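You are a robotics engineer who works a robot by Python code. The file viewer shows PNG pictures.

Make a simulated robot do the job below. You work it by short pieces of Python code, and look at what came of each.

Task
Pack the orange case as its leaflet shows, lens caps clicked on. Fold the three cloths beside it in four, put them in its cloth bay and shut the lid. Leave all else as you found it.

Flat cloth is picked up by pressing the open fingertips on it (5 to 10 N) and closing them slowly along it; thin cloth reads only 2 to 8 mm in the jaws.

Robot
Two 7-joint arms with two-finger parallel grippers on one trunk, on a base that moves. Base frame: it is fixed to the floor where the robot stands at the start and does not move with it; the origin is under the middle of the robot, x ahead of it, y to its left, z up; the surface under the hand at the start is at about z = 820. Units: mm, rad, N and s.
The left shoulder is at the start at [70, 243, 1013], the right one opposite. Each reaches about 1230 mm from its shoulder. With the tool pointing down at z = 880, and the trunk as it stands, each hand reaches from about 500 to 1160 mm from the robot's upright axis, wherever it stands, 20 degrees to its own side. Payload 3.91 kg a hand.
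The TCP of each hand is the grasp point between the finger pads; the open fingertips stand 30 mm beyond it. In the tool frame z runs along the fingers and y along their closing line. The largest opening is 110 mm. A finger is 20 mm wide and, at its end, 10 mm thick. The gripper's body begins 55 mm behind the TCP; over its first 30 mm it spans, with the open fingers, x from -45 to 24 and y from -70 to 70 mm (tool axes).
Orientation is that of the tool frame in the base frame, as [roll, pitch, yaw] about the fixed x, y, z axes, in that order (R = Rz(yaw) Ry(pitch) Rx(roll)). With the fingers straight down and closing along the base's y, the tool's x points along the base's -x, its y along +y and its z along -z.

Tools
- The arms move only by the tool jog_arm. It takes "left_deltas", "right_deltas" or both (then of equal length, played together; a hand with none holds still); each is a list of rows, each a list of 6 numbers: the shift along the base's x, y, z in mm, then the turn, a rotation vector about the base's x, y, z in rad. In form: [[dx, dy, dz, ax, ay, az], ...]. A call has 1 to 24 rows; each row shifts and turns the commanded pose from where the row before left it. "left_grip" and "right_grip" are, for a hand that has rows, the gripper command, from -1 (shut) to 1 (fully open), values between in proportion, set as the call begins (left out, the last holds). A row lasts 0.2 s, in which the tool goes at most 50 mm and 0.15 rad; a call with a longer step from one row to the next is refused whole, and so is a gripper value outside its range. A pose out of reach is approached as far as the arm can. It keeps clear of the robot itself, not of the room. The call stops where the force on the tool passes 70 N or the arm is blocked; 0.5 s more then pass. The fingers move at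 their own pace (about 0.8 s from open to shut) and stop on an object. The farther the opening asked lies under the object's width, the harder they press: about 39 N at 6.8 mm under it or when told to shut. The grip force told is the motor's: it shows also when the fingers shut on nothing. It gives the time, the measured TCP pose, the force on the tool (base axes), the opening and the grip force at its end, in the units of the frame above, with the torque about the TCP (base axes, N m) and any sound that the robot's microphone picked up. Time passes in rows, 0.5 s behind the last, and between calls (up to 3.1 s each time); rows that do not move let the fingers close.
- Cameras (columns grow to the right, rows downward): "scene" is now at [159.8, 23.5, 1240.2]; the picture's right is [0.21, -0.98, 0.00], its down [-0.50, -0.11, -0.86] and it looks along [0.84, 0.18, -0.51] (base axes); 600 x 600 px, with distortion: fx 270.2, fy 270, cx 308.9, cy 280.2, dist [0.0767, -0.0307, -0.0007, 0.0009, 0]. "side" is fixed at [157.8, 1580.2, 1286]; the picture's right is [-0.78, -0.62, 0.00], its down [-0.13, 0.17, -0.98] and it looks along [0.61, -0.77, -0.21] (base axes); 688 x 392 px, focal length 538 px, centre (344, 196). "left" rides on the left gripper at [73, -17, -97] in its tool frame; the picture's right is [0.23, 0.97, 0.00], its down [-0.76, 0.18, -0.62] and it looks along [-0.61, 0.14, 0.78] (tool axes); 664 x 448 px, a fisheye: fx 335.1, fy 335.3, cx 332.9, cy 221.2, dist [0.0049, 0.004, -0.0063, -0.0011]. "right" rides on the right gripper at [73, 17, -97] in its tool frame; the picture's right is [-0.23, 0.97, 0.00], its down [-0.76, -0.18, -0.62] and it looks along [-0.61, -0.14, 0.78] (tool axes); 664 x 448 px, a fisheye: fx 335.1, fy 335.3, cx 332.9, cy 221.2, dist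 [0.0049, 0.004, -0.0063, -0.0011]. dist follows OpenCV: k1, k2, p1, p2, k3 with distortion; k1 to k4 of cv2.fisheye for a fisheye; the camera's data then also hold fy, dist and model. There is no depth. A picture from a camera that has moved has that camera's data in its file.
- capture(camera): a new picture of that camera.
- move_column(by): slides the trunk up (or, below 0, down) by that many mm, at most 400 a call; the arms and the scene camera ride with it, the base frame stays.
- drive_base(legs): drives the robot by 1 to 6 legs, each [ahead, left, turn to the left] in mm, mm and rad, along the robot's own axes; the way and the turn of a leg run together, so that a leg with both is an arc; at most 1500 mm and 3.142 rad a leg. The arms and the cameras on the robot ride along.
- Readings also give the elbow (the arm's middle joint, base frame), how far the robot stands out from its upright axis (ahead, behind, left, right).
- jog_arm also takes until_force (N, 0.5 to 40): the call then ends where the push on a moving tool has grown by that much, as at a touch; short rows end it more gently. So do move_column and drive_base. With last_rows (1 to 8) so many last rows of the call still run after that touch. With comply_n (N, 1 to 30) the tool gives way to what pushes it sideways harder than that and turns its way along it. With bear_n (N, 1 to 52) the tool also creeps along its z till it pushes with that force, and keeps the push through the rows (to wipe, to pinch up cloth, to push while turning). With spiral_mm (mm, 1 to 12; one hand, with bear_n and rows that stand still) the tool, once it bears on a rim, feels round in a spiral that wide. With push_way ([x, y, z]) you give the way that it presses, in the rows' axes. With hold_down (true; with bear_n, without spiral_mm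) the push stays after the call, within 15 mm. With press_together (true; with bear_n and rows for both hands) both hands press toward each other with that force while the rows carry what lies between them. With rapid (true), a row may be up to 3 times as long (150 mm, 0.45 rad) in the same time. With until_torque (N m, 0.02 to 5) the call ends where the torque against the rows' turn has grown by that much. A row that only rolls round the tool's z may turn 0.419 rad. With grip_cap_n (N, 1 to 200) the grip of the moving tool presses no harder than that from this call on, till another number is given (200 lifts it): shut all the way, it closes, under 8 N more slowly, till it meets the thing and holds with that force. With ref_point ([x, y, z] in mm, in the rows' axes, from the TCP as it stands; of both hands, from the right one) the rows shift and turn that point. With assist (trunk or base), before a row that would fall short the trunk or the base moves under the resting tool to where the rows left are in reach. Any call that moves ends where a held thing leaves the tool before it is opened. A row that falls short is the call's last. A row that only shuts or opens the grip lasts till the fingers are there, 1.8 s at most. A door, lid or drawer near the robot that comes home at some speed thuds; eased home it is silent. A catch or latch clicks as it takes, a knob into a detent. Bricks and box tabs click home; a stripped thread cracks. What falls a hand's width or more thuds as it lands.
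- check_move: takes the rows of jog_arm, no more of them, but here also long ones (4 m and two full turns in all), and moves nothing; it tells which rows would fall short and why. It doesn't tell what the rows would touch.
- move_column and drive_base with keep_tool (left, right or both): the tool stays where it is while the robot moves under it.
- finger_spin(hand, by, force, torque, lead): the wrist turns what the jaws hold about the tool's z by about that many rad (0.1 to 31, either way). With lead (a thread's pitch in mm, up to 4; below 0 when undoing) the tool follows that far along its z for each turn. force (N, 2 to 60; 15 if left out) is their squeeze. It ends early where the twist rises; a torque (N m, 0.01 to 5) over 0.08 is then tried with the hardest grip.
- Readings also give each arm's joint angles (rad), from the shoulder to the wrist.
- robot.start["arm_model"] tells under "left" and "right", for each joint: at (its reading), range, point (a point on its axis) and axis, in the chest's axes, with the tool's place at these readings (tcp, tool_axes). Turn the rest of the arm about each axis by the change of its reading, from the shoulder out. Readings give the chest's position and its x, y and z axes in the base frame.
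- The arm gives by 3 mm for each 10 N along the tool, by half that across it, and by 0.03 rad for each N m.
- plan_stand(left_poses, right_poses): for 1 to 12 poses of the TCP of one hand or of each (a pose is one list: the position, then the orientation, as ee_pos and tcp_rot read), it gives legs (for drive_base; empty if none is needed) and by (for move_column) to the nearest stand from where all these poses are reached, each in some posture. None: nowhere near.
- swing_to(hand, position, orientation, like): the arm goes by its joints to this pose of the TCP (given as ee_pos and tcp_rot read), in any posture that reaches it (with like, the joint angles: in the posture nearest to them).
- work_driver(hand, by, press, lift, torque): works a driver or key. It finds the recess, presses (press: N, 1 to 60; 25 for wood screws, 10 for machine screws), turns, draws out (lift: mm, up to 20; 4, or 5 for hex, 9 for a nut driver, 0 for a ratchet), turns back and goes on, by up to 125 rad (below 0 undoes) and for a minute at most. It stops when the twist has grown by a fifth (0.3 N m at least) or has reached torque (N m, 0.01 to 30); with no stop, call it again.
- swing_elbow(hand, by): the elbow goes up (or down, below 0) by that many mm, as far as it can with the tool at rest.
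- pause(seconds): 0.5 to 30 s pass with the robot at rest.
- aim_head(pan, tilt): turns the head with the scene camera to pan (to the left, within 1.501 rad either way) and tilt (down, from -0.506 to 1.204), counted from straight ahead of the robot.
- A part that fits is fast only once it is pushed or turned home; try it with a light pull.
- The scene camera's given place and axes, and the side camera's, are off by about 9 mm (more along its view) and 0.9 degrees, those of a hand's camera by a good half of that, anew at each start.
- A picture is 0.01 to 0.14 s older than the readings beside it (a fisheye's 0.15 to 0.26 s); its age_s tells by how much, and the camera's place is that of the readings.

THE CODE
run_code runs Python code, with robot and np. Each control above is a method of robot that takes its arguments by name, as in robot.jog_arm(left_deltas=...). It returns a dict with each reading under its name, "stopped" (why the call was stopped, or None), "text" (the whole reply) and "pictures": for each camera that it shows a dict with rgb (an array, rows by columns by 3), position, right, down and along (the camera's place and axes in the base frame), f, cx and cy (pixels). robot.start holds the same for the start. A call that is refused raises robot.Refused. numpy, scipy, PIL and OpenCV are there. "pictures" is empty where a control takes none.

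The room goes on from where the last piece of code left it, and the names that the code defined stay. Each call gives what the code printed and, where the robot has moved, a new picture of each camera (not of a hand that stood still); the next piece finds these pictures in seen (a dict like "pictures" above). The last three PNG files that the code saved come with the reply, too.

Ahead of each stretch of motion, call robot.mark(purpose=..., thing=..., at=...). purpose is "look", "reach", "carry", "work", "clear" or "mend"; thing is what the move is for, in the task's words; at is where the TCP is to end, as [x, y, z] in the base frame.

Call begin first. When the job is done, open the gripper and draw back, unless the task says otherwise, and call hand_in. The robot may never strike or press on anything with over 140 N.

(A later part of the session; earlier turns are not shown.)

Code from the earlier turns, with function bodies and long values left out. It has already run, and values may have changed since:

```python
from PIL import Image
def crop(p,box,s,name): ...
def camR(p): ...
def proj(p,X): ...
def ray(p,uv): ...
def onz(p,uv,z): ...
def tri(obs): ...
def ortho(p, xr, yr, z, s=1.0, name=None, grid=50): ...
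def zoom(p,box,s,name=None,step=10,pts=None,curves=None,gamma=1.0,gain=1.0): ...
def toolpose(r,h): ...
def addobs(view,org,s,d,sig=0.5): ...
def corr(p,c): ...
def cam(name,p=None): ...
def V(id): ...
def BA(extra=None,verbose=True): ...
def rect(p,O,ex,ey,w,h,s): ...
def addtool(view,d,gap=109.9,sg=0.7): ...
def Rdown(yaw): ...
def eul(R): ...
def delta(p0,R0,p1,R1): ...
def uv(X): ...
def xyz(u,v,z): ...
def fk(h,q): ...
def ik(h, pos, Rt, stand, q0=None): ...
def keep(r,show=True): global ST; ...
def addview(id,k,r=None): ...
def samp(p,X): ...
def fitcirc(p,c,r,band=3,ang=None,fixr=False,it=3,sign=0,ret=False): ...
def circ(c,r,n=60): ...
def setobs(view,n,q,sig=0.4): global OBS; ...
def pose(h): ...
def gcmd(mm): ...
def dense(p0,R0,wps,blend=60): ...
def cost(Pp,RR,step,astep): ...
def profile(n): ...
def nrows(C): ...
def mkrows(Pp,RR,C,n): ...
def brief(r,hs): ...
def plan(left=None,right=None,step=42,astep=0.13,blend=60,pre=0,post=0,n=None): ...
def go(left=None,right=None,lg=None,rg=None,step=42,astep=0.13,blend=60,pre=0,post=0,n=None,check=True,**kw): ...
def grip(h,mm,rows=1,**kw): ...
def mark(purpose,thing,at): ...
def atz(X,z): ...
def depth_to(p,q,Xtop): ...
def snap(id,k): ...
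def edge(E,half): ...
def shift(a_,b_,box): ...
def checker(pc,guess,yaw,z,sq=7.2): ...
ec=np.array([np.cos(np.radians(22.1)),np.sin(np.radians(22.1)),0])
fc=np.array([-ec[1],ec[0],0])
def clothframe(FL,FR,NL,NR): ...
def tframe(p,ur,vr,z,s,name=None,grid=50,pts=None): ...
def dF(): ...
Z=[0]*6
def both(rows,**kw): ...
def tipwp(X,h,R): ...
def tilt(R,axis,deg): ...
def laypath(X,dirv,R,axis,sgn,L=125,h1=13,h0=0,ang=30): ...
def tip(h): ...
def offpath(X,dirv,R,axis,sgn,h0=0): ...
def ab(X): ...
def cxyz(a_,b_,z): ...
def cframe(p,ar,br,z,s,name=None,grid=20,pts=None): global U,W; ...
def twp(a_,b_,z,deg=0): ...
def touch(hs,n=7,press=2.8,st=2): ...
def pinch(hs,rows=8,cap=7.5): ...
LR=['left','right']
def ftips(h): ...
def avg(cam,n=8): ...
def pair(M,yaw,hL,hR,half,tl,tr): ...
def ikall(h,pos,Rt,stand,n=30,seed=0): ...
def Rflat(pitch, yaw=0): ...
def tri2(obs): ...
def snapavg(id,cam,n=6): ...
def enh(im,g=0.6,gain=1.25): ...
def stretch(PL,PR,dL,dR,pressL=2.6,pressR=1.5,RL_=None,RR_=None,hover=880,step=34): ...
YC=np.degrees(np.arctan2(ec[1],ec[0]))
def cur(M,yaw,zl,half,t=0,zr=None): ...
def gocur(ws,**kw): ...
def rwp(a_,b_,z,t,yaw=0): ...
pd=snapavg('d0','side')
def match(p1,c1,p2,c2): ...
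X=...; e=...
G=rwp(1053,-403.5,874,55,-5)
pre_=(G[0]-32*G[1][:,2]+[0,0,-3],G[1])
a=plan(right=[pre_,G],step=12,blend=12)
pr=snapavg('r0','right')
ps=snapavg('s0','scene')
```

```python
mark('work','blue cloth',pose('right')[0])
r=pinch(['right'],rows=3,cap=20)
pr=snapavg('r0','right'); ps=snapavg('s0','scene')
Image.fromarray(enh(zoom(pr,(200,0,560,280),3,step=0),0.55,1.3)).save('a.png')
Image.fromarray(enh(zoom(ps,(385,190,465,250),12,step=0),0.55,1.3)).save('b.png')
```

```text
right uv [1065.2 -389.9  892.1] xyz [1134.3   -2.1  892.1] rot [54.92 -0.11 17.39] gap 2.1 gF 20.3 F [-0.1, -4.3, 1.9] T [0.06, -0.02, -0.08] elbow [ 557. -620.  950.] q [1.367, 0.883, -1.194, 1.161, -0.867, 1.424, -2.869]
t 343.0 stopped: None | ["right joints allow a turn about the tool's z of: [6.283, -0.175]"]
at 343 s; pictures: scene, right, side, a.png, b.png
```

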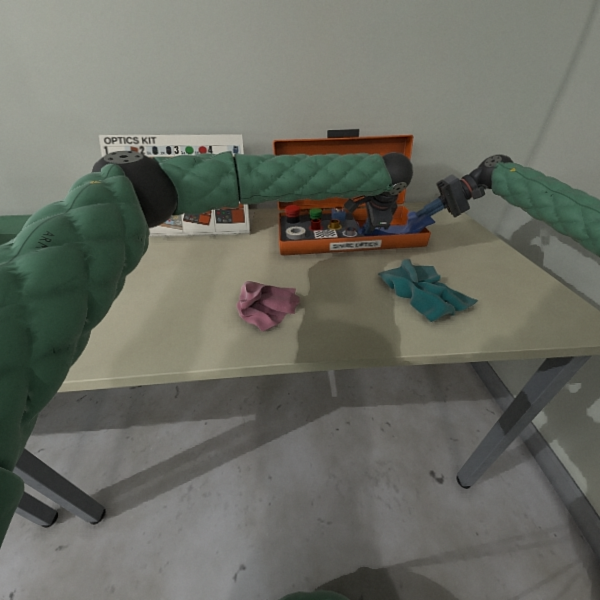

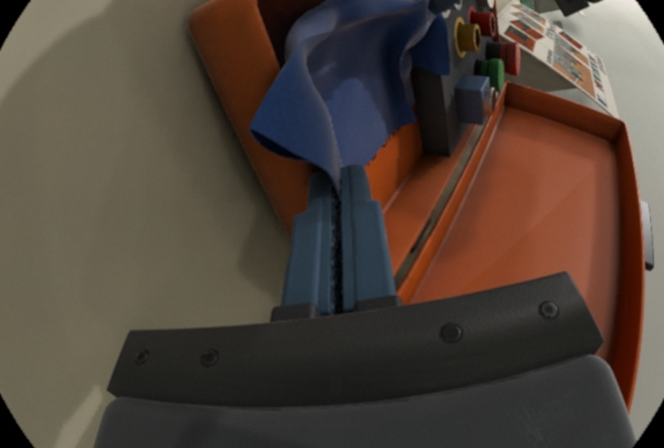

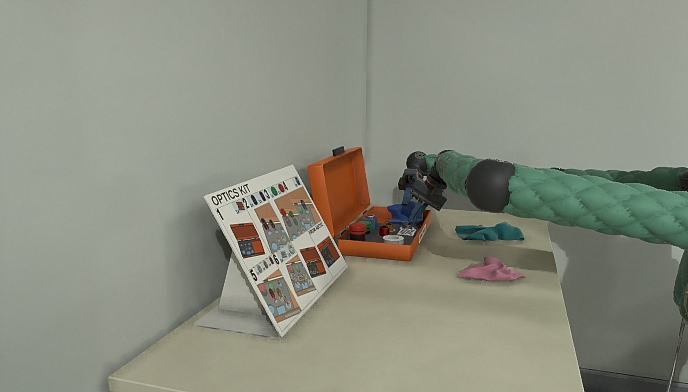

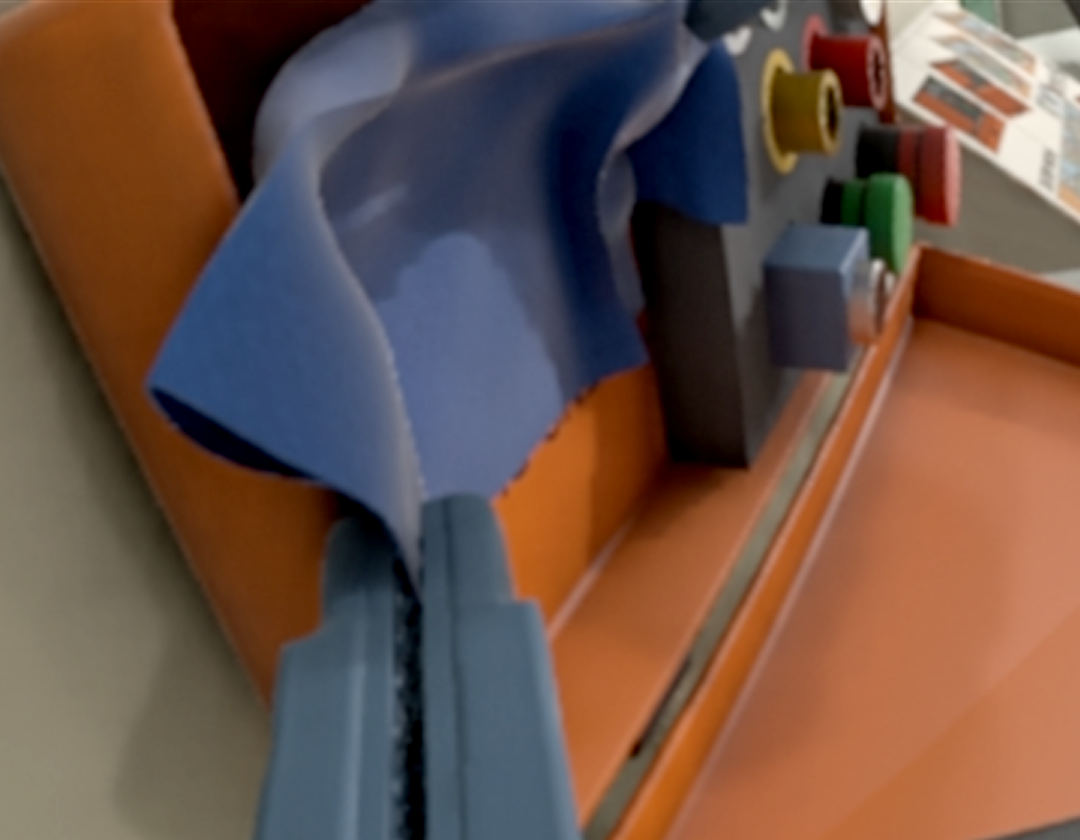

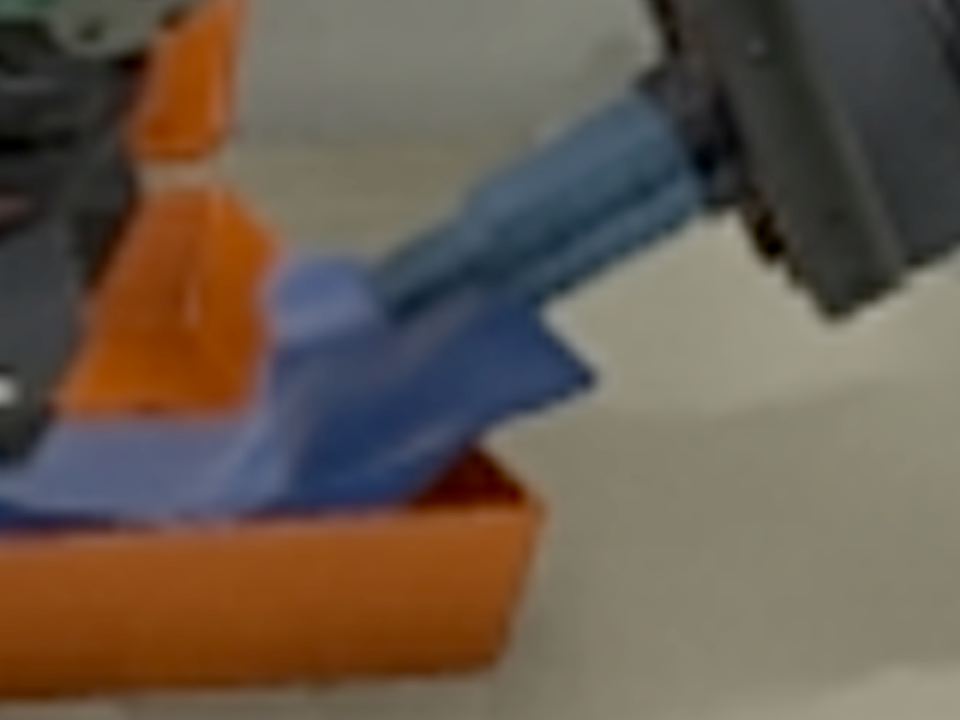

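```python
pL,RL_=pose('left')
def lwp(a_,b_,z,t): return cur(cxyz(a_,b_,0),YC,z,0,t)[0]
wr=[rwp(1053,-412,890,52,-5),rwp(1056,-430,918,38,-3)]
wl=[lwp(1004,-246,862,30),lwp(1002,-270,838,28)]
mark('work','blue cloth',wr[-1][0])
r=go(left=wl,right=wr,step=10,astep=0.06,blend=12,post=2)
pl=snapavg('l0','left'); pr=snapavg('r0','right'); ps=snapavg('s0','scene'); pd=snapavg('d0','side')
Image.fromarray(enh(zoom(pr,(200,0,560,280),3,step=0),0.55,1.3)).save('a.png')
Image.fromarray(enh(zoom(pl,(220,40,520,270),3.5,step=0),0.55,1.3)).save('b.png')
Image.fromarray(enh(np.vstack([zoom(ps,(340,180,470,250),8,step=0),zoom(pd,(340,175,470,245),8,step=0)]),0.55,1.3)).save('c.png')
```

```text
left uv [ 997.5 -233.4  864.9] xyz [1017.2  121.8  864.9] rot [ 28.22   0.11 -67.59] gap 2.1 gF 18.5 F [-0.5, 0.1, 0.2] T [-0.02, -0.16, -0.02] elbow [ 734.  240. 1069.] q [1.682, 0.03, -1.663, 1.349, 1.203, -1.412, -0.157]
right uv [1071.7 -408.6  940.9] xyz [1146.8  -17.4  940.9] rot [38.14 -0.   18.71] gap 2.1 gF 20.2 F [-0.5, -0.2, -0.6] T [0.16, -0.01, -0.09] elbow [ 573. -609. 1008.] q [1.534, 0.857, -1.307, 1.133, -1.066, 1.555, -2.805]
t 345.2 stopped: None | ["left joints allow a turn about the tool's z of: [2.793, -3.84]", "right joints allow a turn about the tool's z of: [6.109, -0.175]"]
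at 345 s; pictures: scene, right, left, side, a.png, b.png, c.png
```

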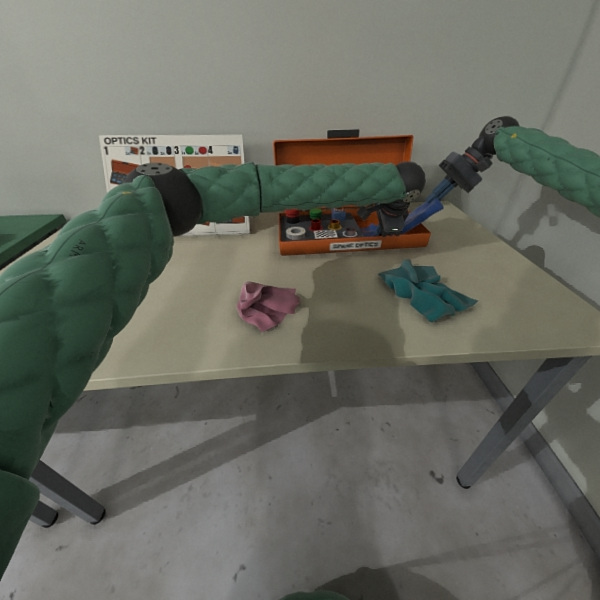

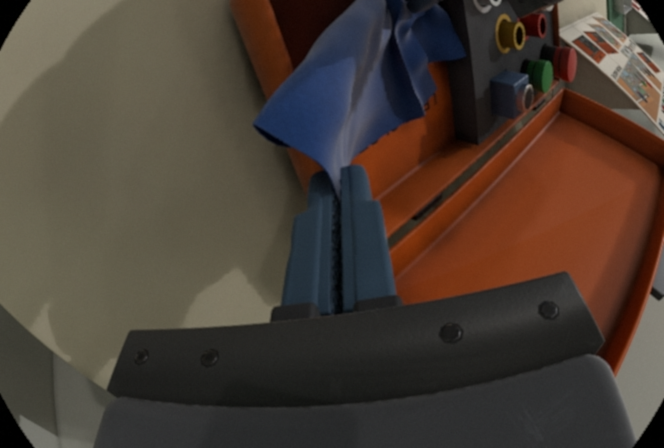

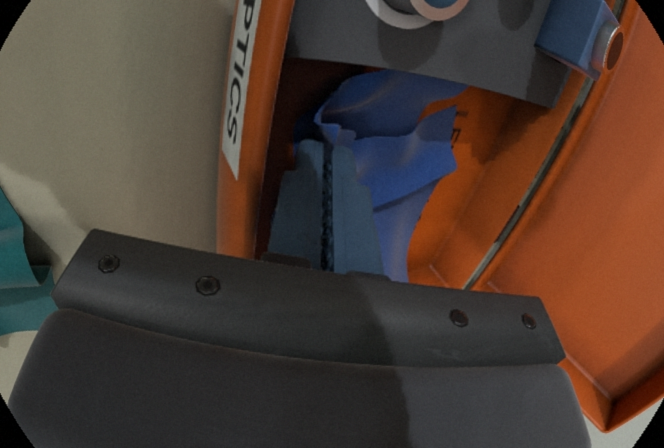

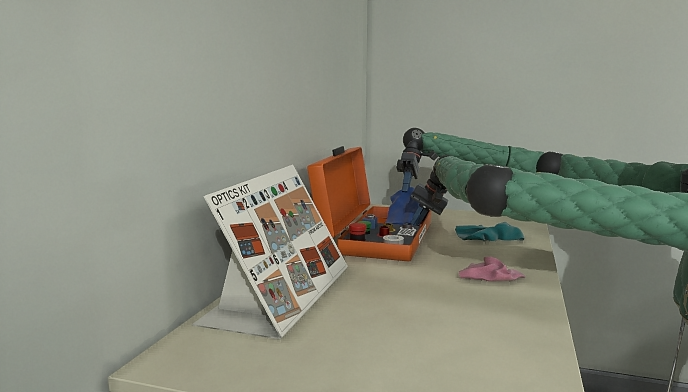

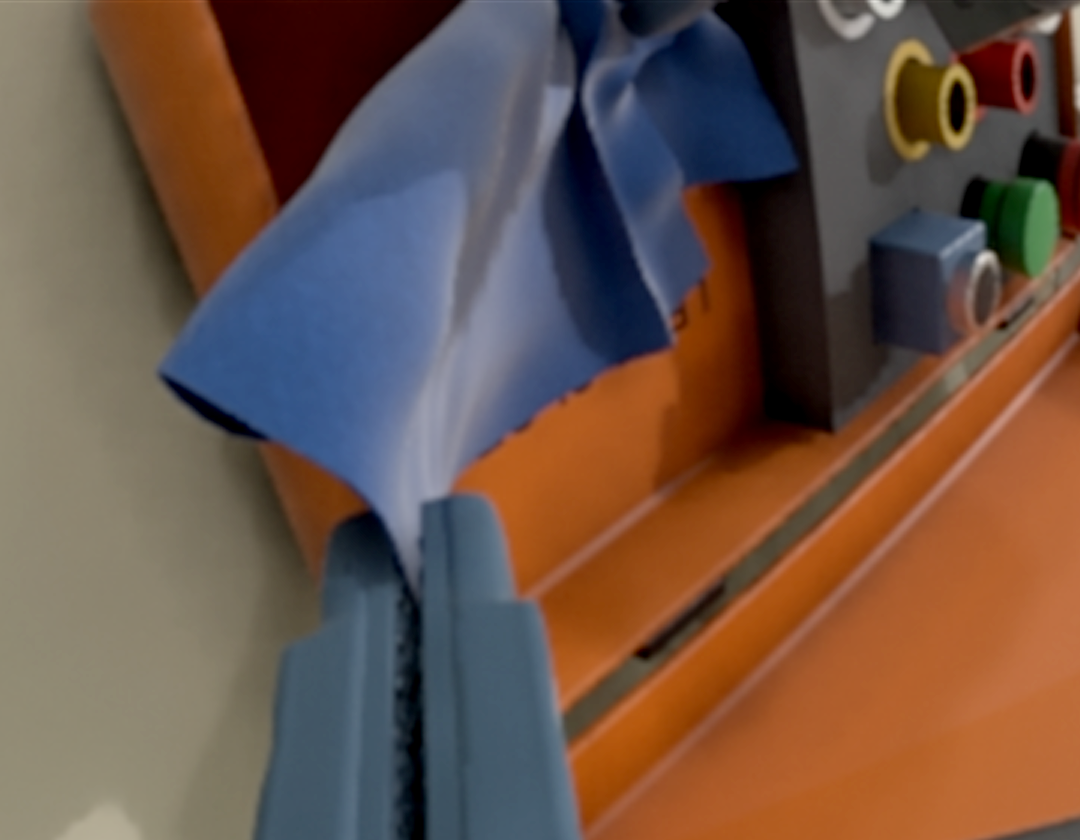

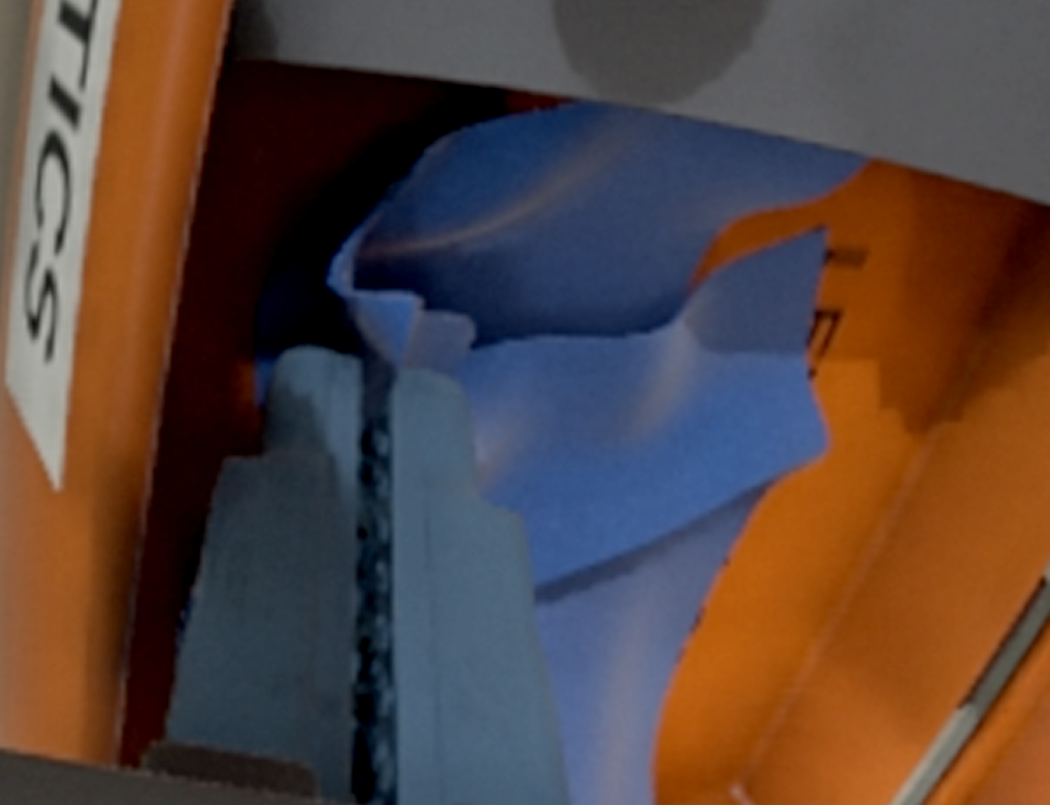

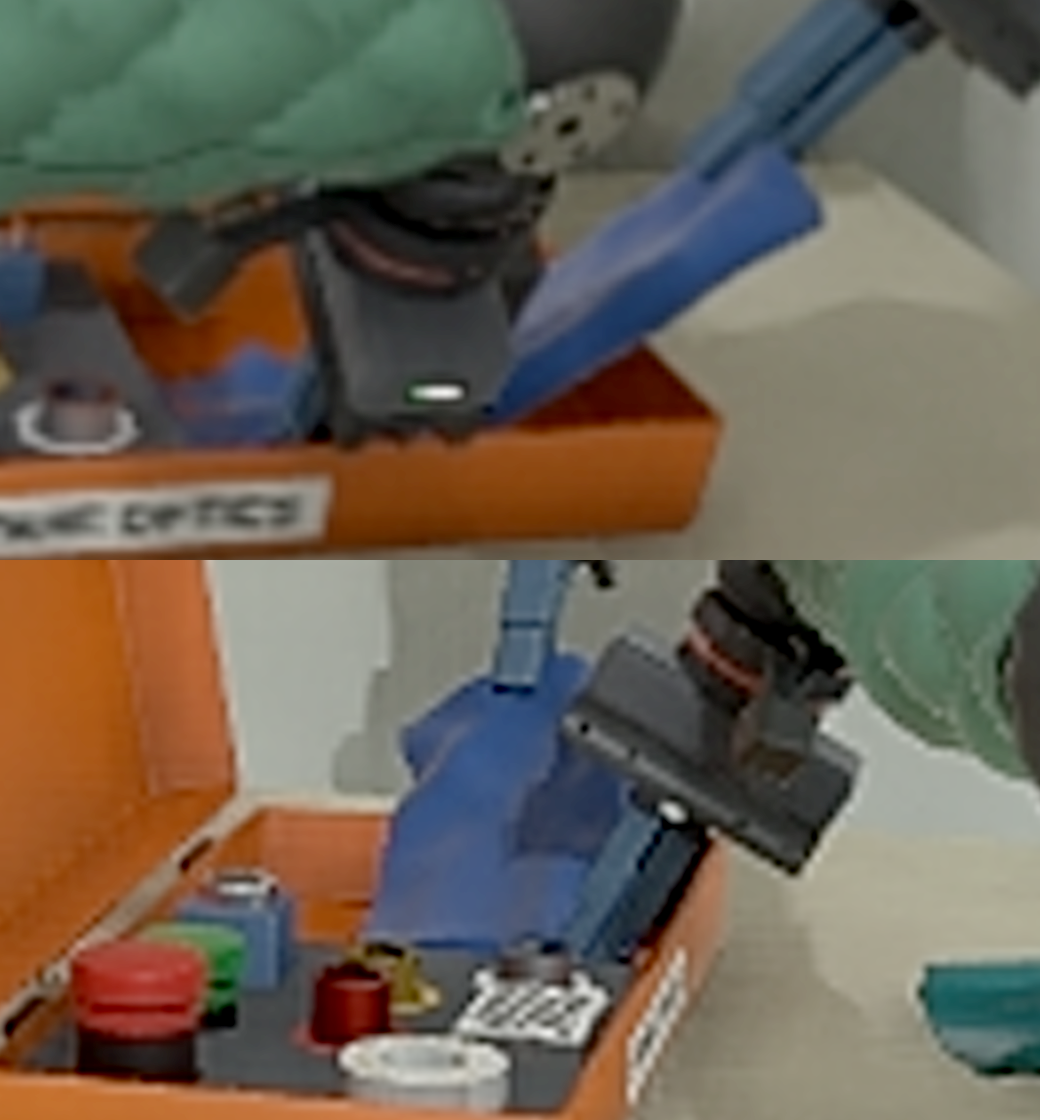

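```python
wl=[lwp(1040,-274,890,27),lwp(1105,-276,950,22),lwp(1138,-276,962,20)]
wr=[rwp(1068,-434,930,38,-3),rwp(1092,-440,952,40,-3),rwp(1106,-442,956,42,-3)]
mark('mend','blue cloth',wl[-1][0])
r=go(left=wl,right=wr,step=22,astep=0.06,blend=30,post=2)
pl=snapavg('l0','left'); pr=snapavg('r0','right'); ps=snapavg('s0','scene'); pd=snapavg('d0','side')
Image.fromarray(enh(np.vstack([zoom(ps,(340,160,470,250),7,step=0),zoom(pd,(330,160,460,245),7,step=0)]),0.55,1.3)).save('c.png')
```

```text
left uv [1136.6 -235.   989.7] xyz [1148.4  167.9  989.7] rot [ 20.09  -0.11 -68.22] gap 2.1 gF 19.3 F [-0.7, 0.2, -1.0] T [0.0, -0.14, -0.01] elbow [ 710.  123. 1110.] q [1.759, -0.19, -1.552, 0.665, 1.419, -1.473, -0.675]
right uv [1121.  -420.9  978.8] xyz [1197.4  -12.1  978.8] rot [41.92  0.11 19.4 ] gap 2.1 gF 20.3 F [-0.2, -0.6, -0.2] T [0.14, -0.02, -0.1] elbow [ 618. -559. 1027.] q [1.583, 0.731, -1.279, 0.866, -1.038, 1.66, -2.904]
t 348.1 stopped: None | ["left joints allow a turn about the tool's z of: [2.269, -3.665]", "right joints allow a turn about the tool's z of: [6.109, 0.0]"]
at 348 s; pictures: scene, right, left, side, c.png
```

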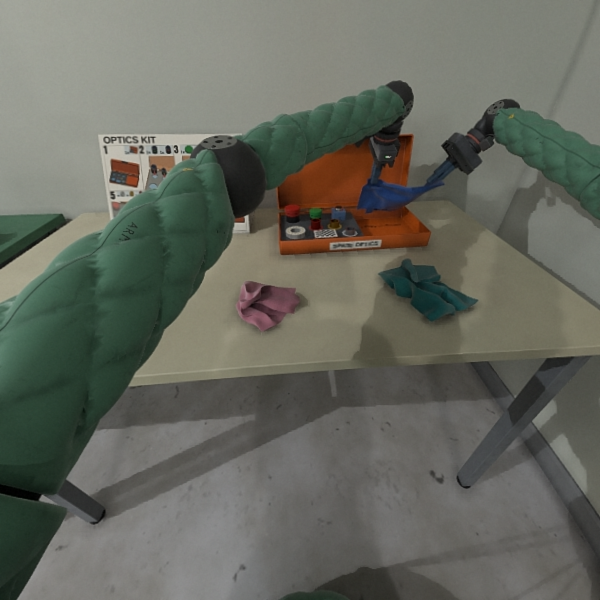

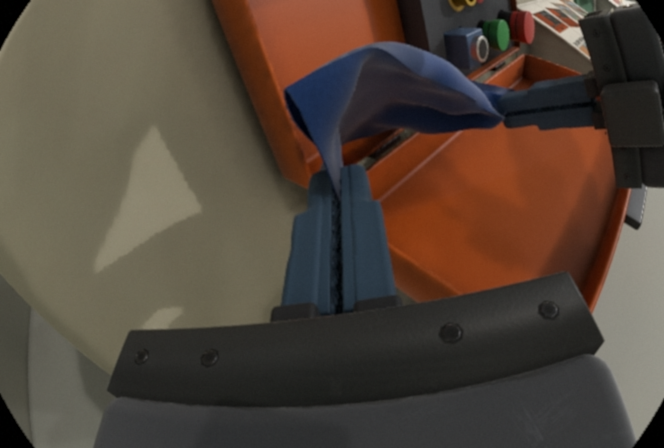

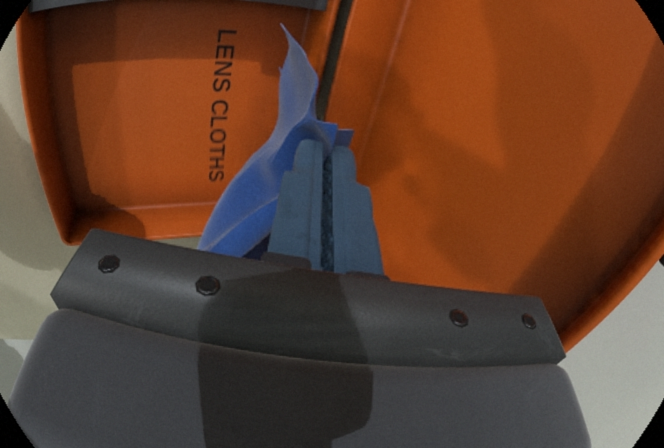

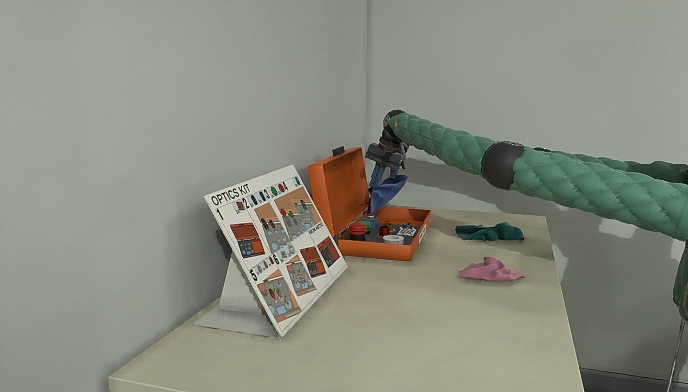

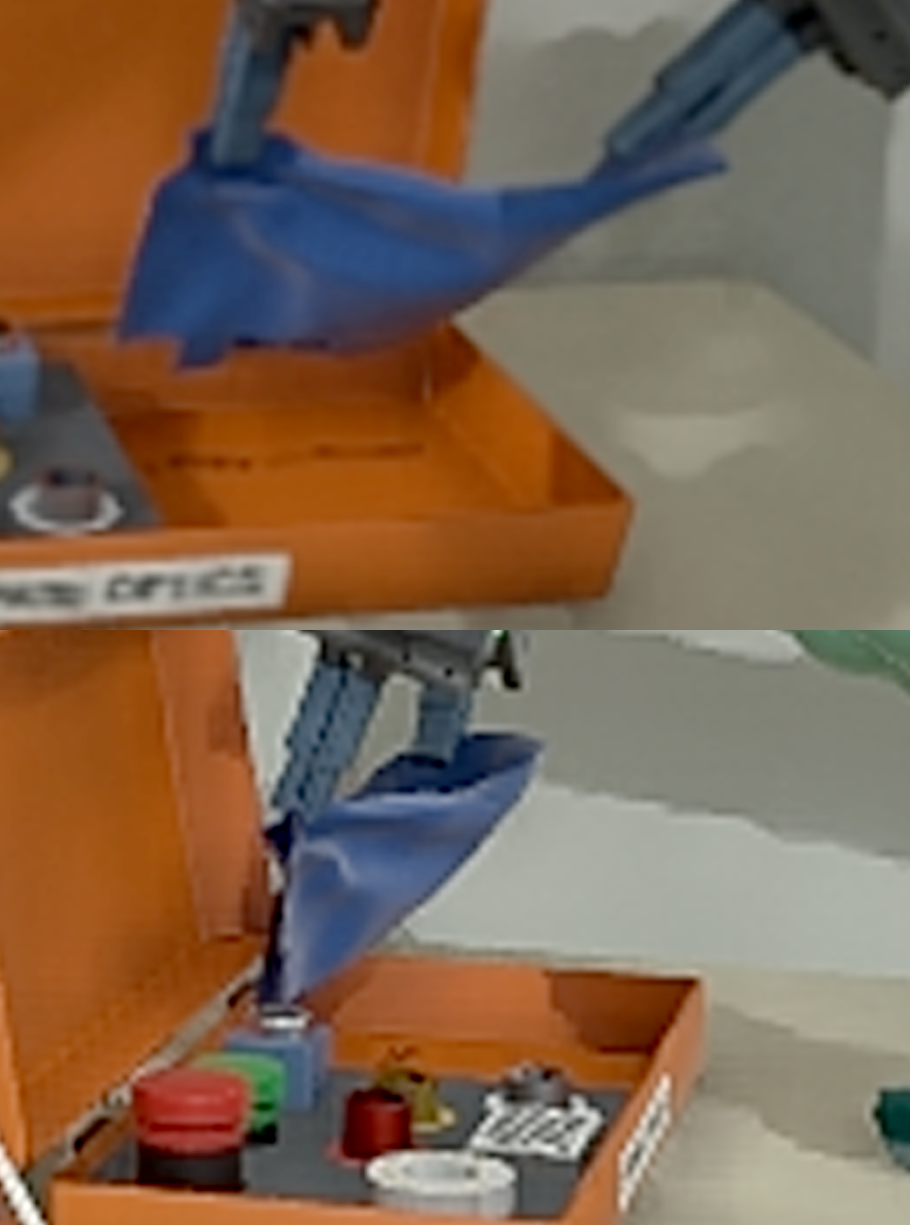

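```python
wl=[lwp(1140,-276,936,21),lwp(1122,-275,912,22),lwp(1064,-273,870,25),lwp(1000,-271,836,28)]
wr=[rwp(1106,-441,940,41,-3),rwp(1097,-439,930,40,-3),rwp(1074,-434,920,39,-3),rwp(1054,-428,916,38,-3)]
mark('work','blue cloth',wl[-1][0])
r=go(left=wl,right=wr,step=16,astep=0.06,blend=25,post=2)
pl=snapavg('l0','left'); pr=snapavg('r0','right'); ps=snapavg('s0','scene'); pd=snapavg('d0','side')
Image.fromarray(enh(zoom(pr,(200,0,560,280),3,step=0),0.55,1.3)).save('a.png')
Image.fromarray(enh(zoom(pl,(220,40,520,270),3.5,step=0),0.55,1.3)).save('b.png')
```

```text
left uv [ 995.7 -234.2  862.5] xyz [1015.7  120.5  862.5] rot [ 27.59  -0.11 -67.7 ] gap 2.1 gF 18.7 F [-0.3, 0.4, -1.1] T [-0.02, -0.11, 0.0] elbow [ 734.  241. 1072.] q [1.686, 0.03, -1.672, 1.351, 1.218, -1.4, -0.155]
right uv [1068.5 -407.3  939.5] xyz [1143.4  -17.3  939.5] rot [38.02  0.11 18.83] gap 2.1 gF 20.1 F [0.0, -0.7, -0.1] T [0.14, -0.01, -0.08] elbow [ 571. -611. 1008.] q [1.531, 0.862, -1.307, 1.145, -1.068, 1.555, -2.801]
t 351.8 stopped: None | ["left joints allow a turn about the tool's z of: [2.793, -3.84]", "right joints allow a turn about the tool's z of: [6.109, -0.175]"]
at 352 s; pictures: scene, right, left, side, a.png, b.png
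```

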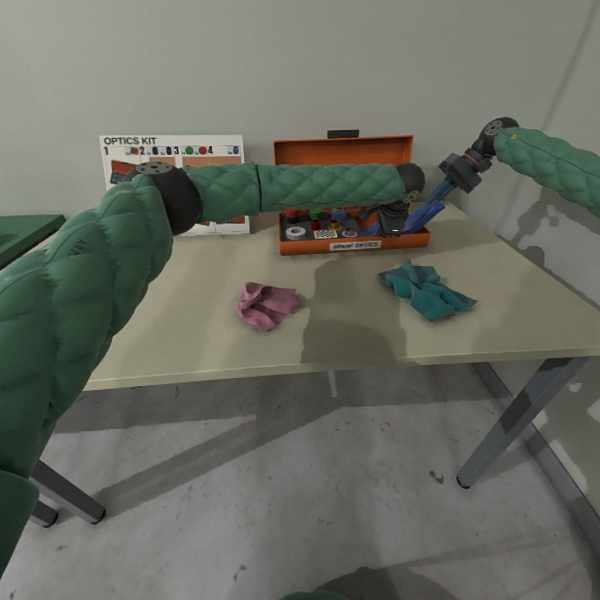

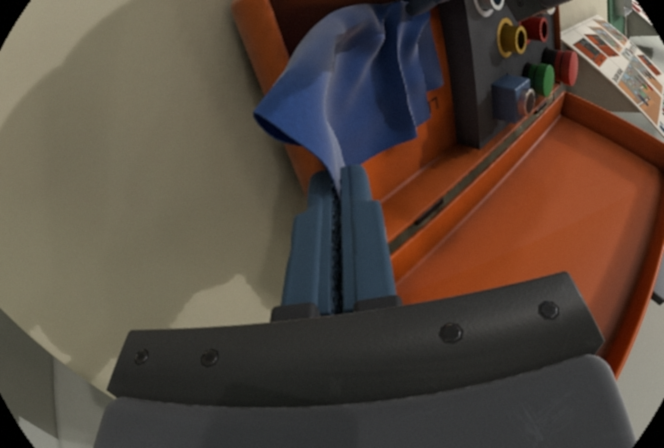

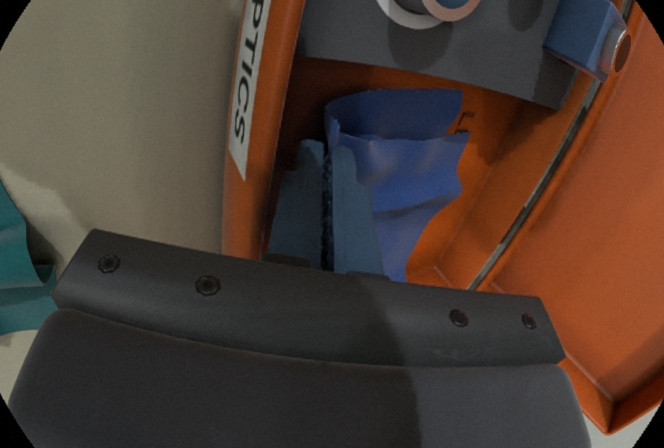

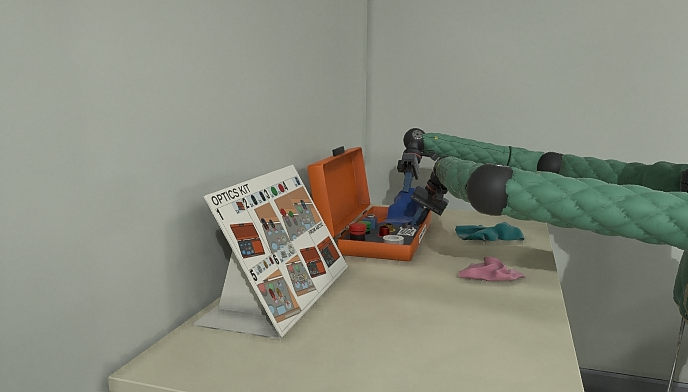

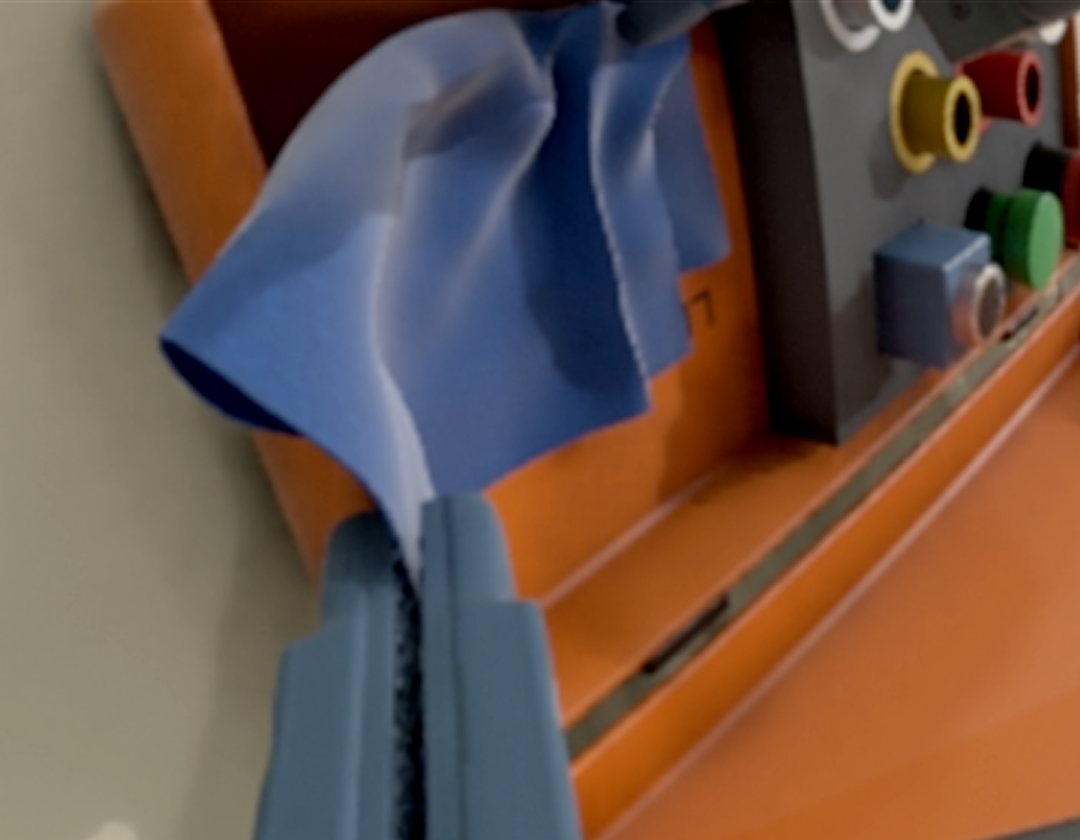

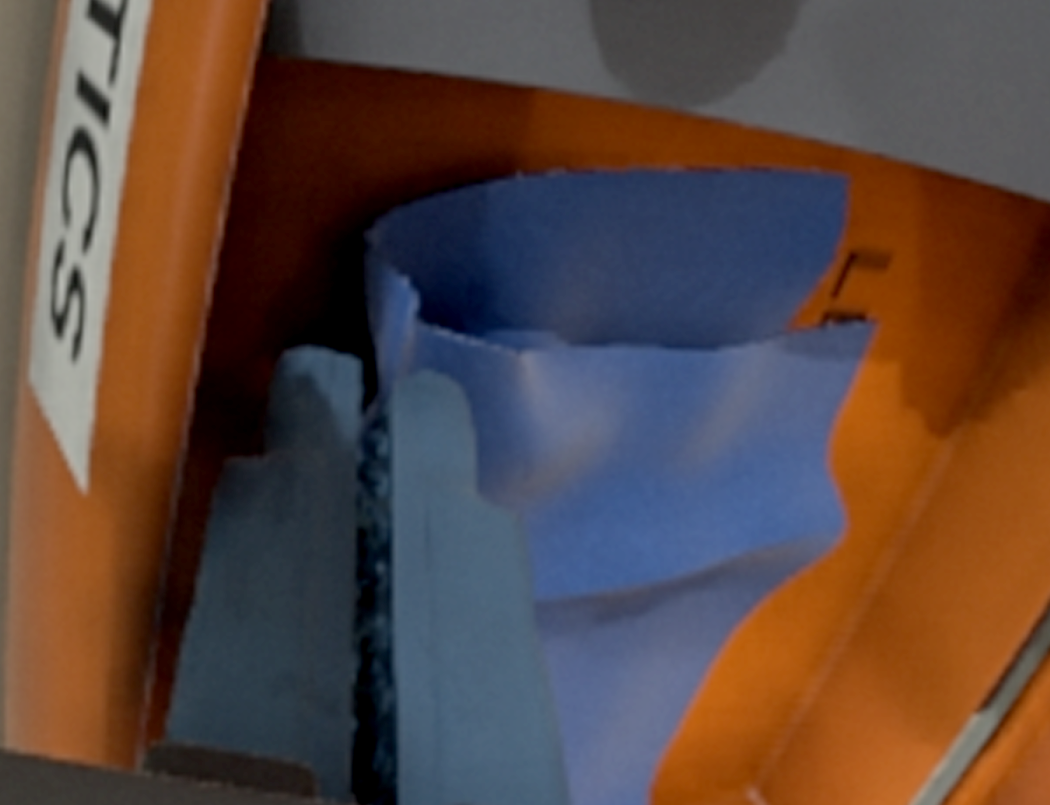

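```python
pL,RL_=pose('left')
r=keep(robot.jog_arm(left_deltas=[Z,Z],left_grip=gcmd(16),grip_cap_n=200),False)
w1=(pL-30*RL_[:,2],RL_); w2=lwp(1030,-272,885,18); w3=lwp(1082,-272,872,12)
mark('reach','blue cloth',w3[0])
r=go(left=[w1,w2,w3],step=18,astep=0.08,blend=20,post=2)
pl=snapavg('l0','left'); pr=snapavg('r0','right'); ps=snapavg('s0','scene'); pd=snapavg('d0','side')
Image.fromarray(enh(zoom(pr,(200,0,560,280),3,step=0),0.55,1.3)).save('a.png')
Image.fromarray(enh(cframe(pl,(960,1170),(-400,-210),825,4.5,grid=20),0.5,1.4)).save('b.png')
```

```text
left uv [1082.5 -233.3  899.7] xyz [1097.   151.   899.7] rot [ 12.12  -0.11 -67.99] gap 16.1 gF 0.0 F [-0.4, 0.2, -0.8] T [-0.02, -0.07, 0.01] elbow [ 726.  168. 1064.] q [1.67, -0.103, -1.56, 0.881, 1.461, -1.511, -0.543]
t 355.3 stopped: None | ["left joints allow a turn about the tool's z of: [2.269, -3.491]"]
at 355 s; pictures: scene, left, side, a.png, b.png
```

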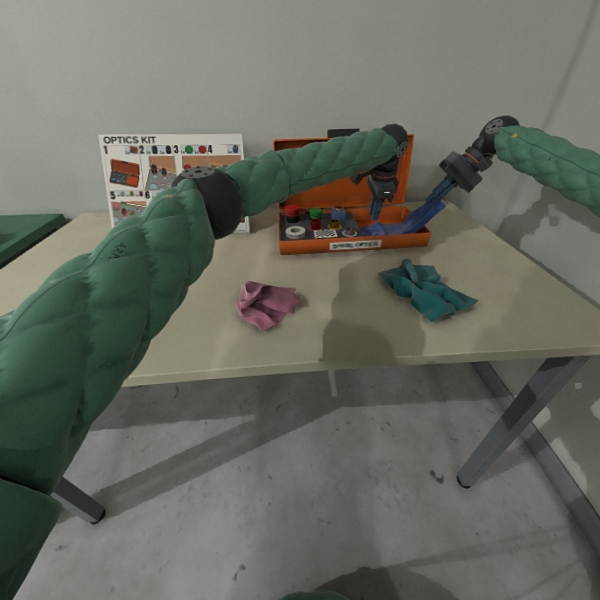

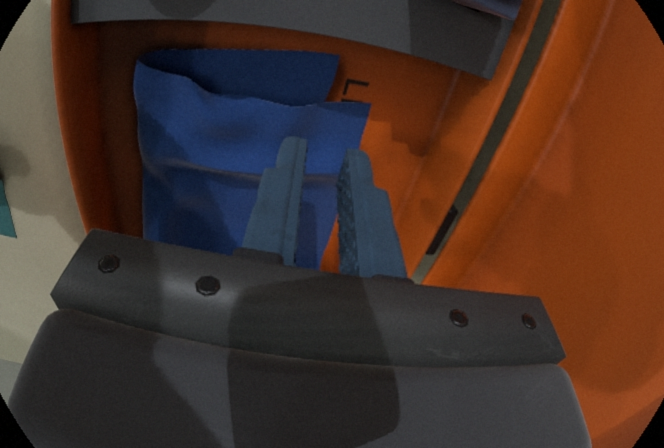

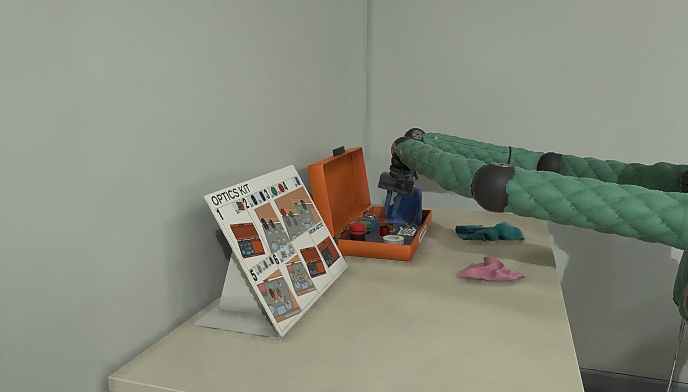

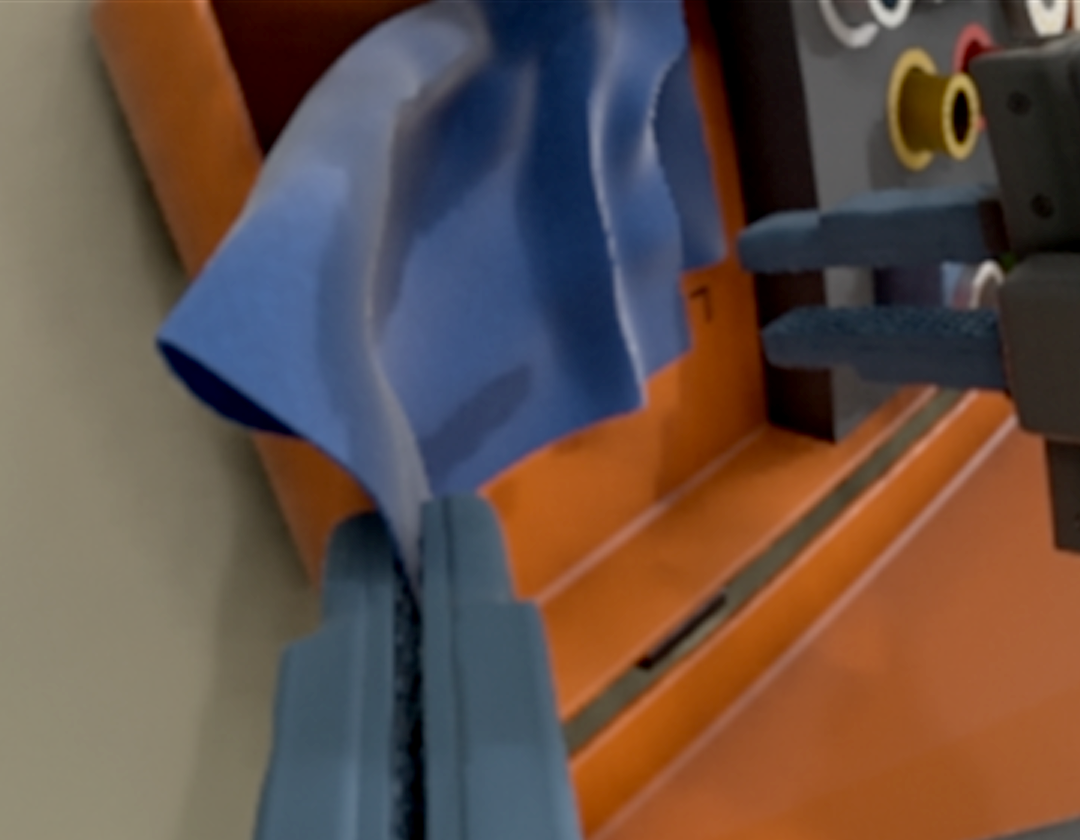

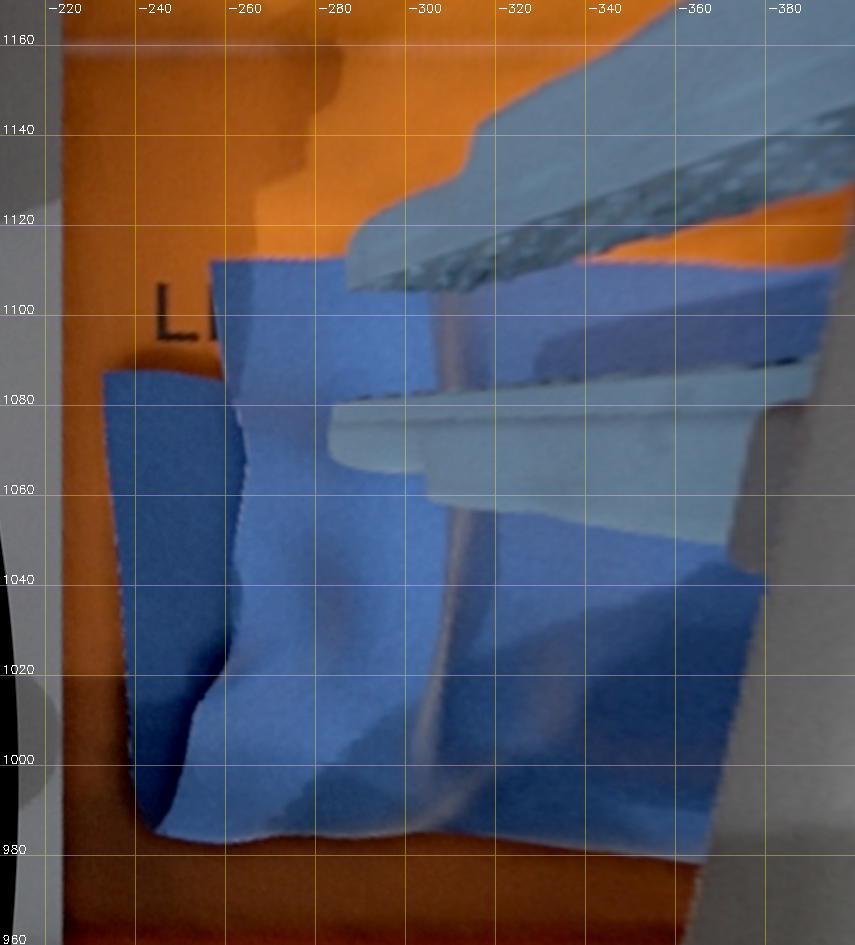

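```python
w=lwp(1103,-270,830,7)
mark('work','blue cloth',w[0])
r=go(left=[lwp(1101,-270,850,8),w],lg=2,step=14,blend=10)
r=touch(['left'],n=7,press=1.7,st=1.7)
print(ab(tip('left')))
dL=fc*23+ec*2; dR=-fc*5+np.array([0,0,3.])
r=keep(robot.jog_arm(left_deltas=[[*(dL/4),0,0,0]]*4+[Z],right_deltas=[[*(dR/4),0,0,0]]*4+[Z]),False); brief(r,LR)
pl=snapavg('l0','left'); pr=snapavg('r0','right'); ps=snapavg('s0','scene'); pd=snapavg('d0','side')
Image.fromarray(enh(zoom(pr,(200,0,560,280),3,step=0),0.55,1.3)).save('a.png')
Image.fromarray(enh(cframe(pl,(960,1170),(-400,-210),825,4.5,grid=20),0.5,1.4)).save('b.png')
```

```text
left uv [1108.3 -229.5  860.2] xyz [1120.   163.4  860.2] rot [  7.31   0.11 -67.93] gap 0.0 gF 30.6 F [0.2, 0.1, -0.8] T [0.0, 0.0, 0.02] elbow [ 720.  131. 1037.] q [1.62, -0.173, -1.543, 0.688, 1.478, -1.531, -0.668]
t 356.7 stopped: None | ["left joints allow a turn about the tool's z of: [2.269, -3.665]"]
left uv [1109.1 -229.7  857.3] xyz [1120.8  163.5  857.3] rot [  6.79   0.23 -67.87] gap 0.0 gF 29.9 F [0.0, 0.5, 3.6] T [-0.02, 0.03, 0.0] elbow [ 719.  126. 1035.] q [1.614, -0.183, -1.539, 0.667, 1.478, -1.536, -0.679]
t 358.6 stopped: None | ["left joints allow a turn about the tool's z of: [2.269, -3.665]", 'a touch in row 4; it went on from row 8']
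[1103.52 -270.06  827.51]
left uv [1109.5 -207.3  857.1] xyz [1113.5  184.7  857.1] rot [  6.79   0.11 -67.99] gap 0.0 gF 29.6 F [0.3, -2.5, 4.6] T [-0.08, 0.02, 0.01] elbow [ 726.  155. 1033.] q [1.609, -0.127, -1.531, 0.74, 1.471, -1.539, -0.663]
right uv [1068.4 -412.1  942.5] xyz [1144.9  -21.8  942.5] rot [38.02  0.11 18.83] gap 2.1 gF 20.9 F [-0.3, -0.4, -0.2] T [0.13, -0.02, -0.11] elbow [ 570. -611. 1008.] q [1.536, 0.864, -1.304, 1.138, -1.066, 1.564, -2.803]
t 359.8 stopped: None | ["left joints allow a turn about the tool's z of: [2.269, -3.665]", "right joints allow a turn about the tool's z of: [6.109, -0.175]"]
at 360 s; pictures: scene, right, left, side, a.png, b.png
```

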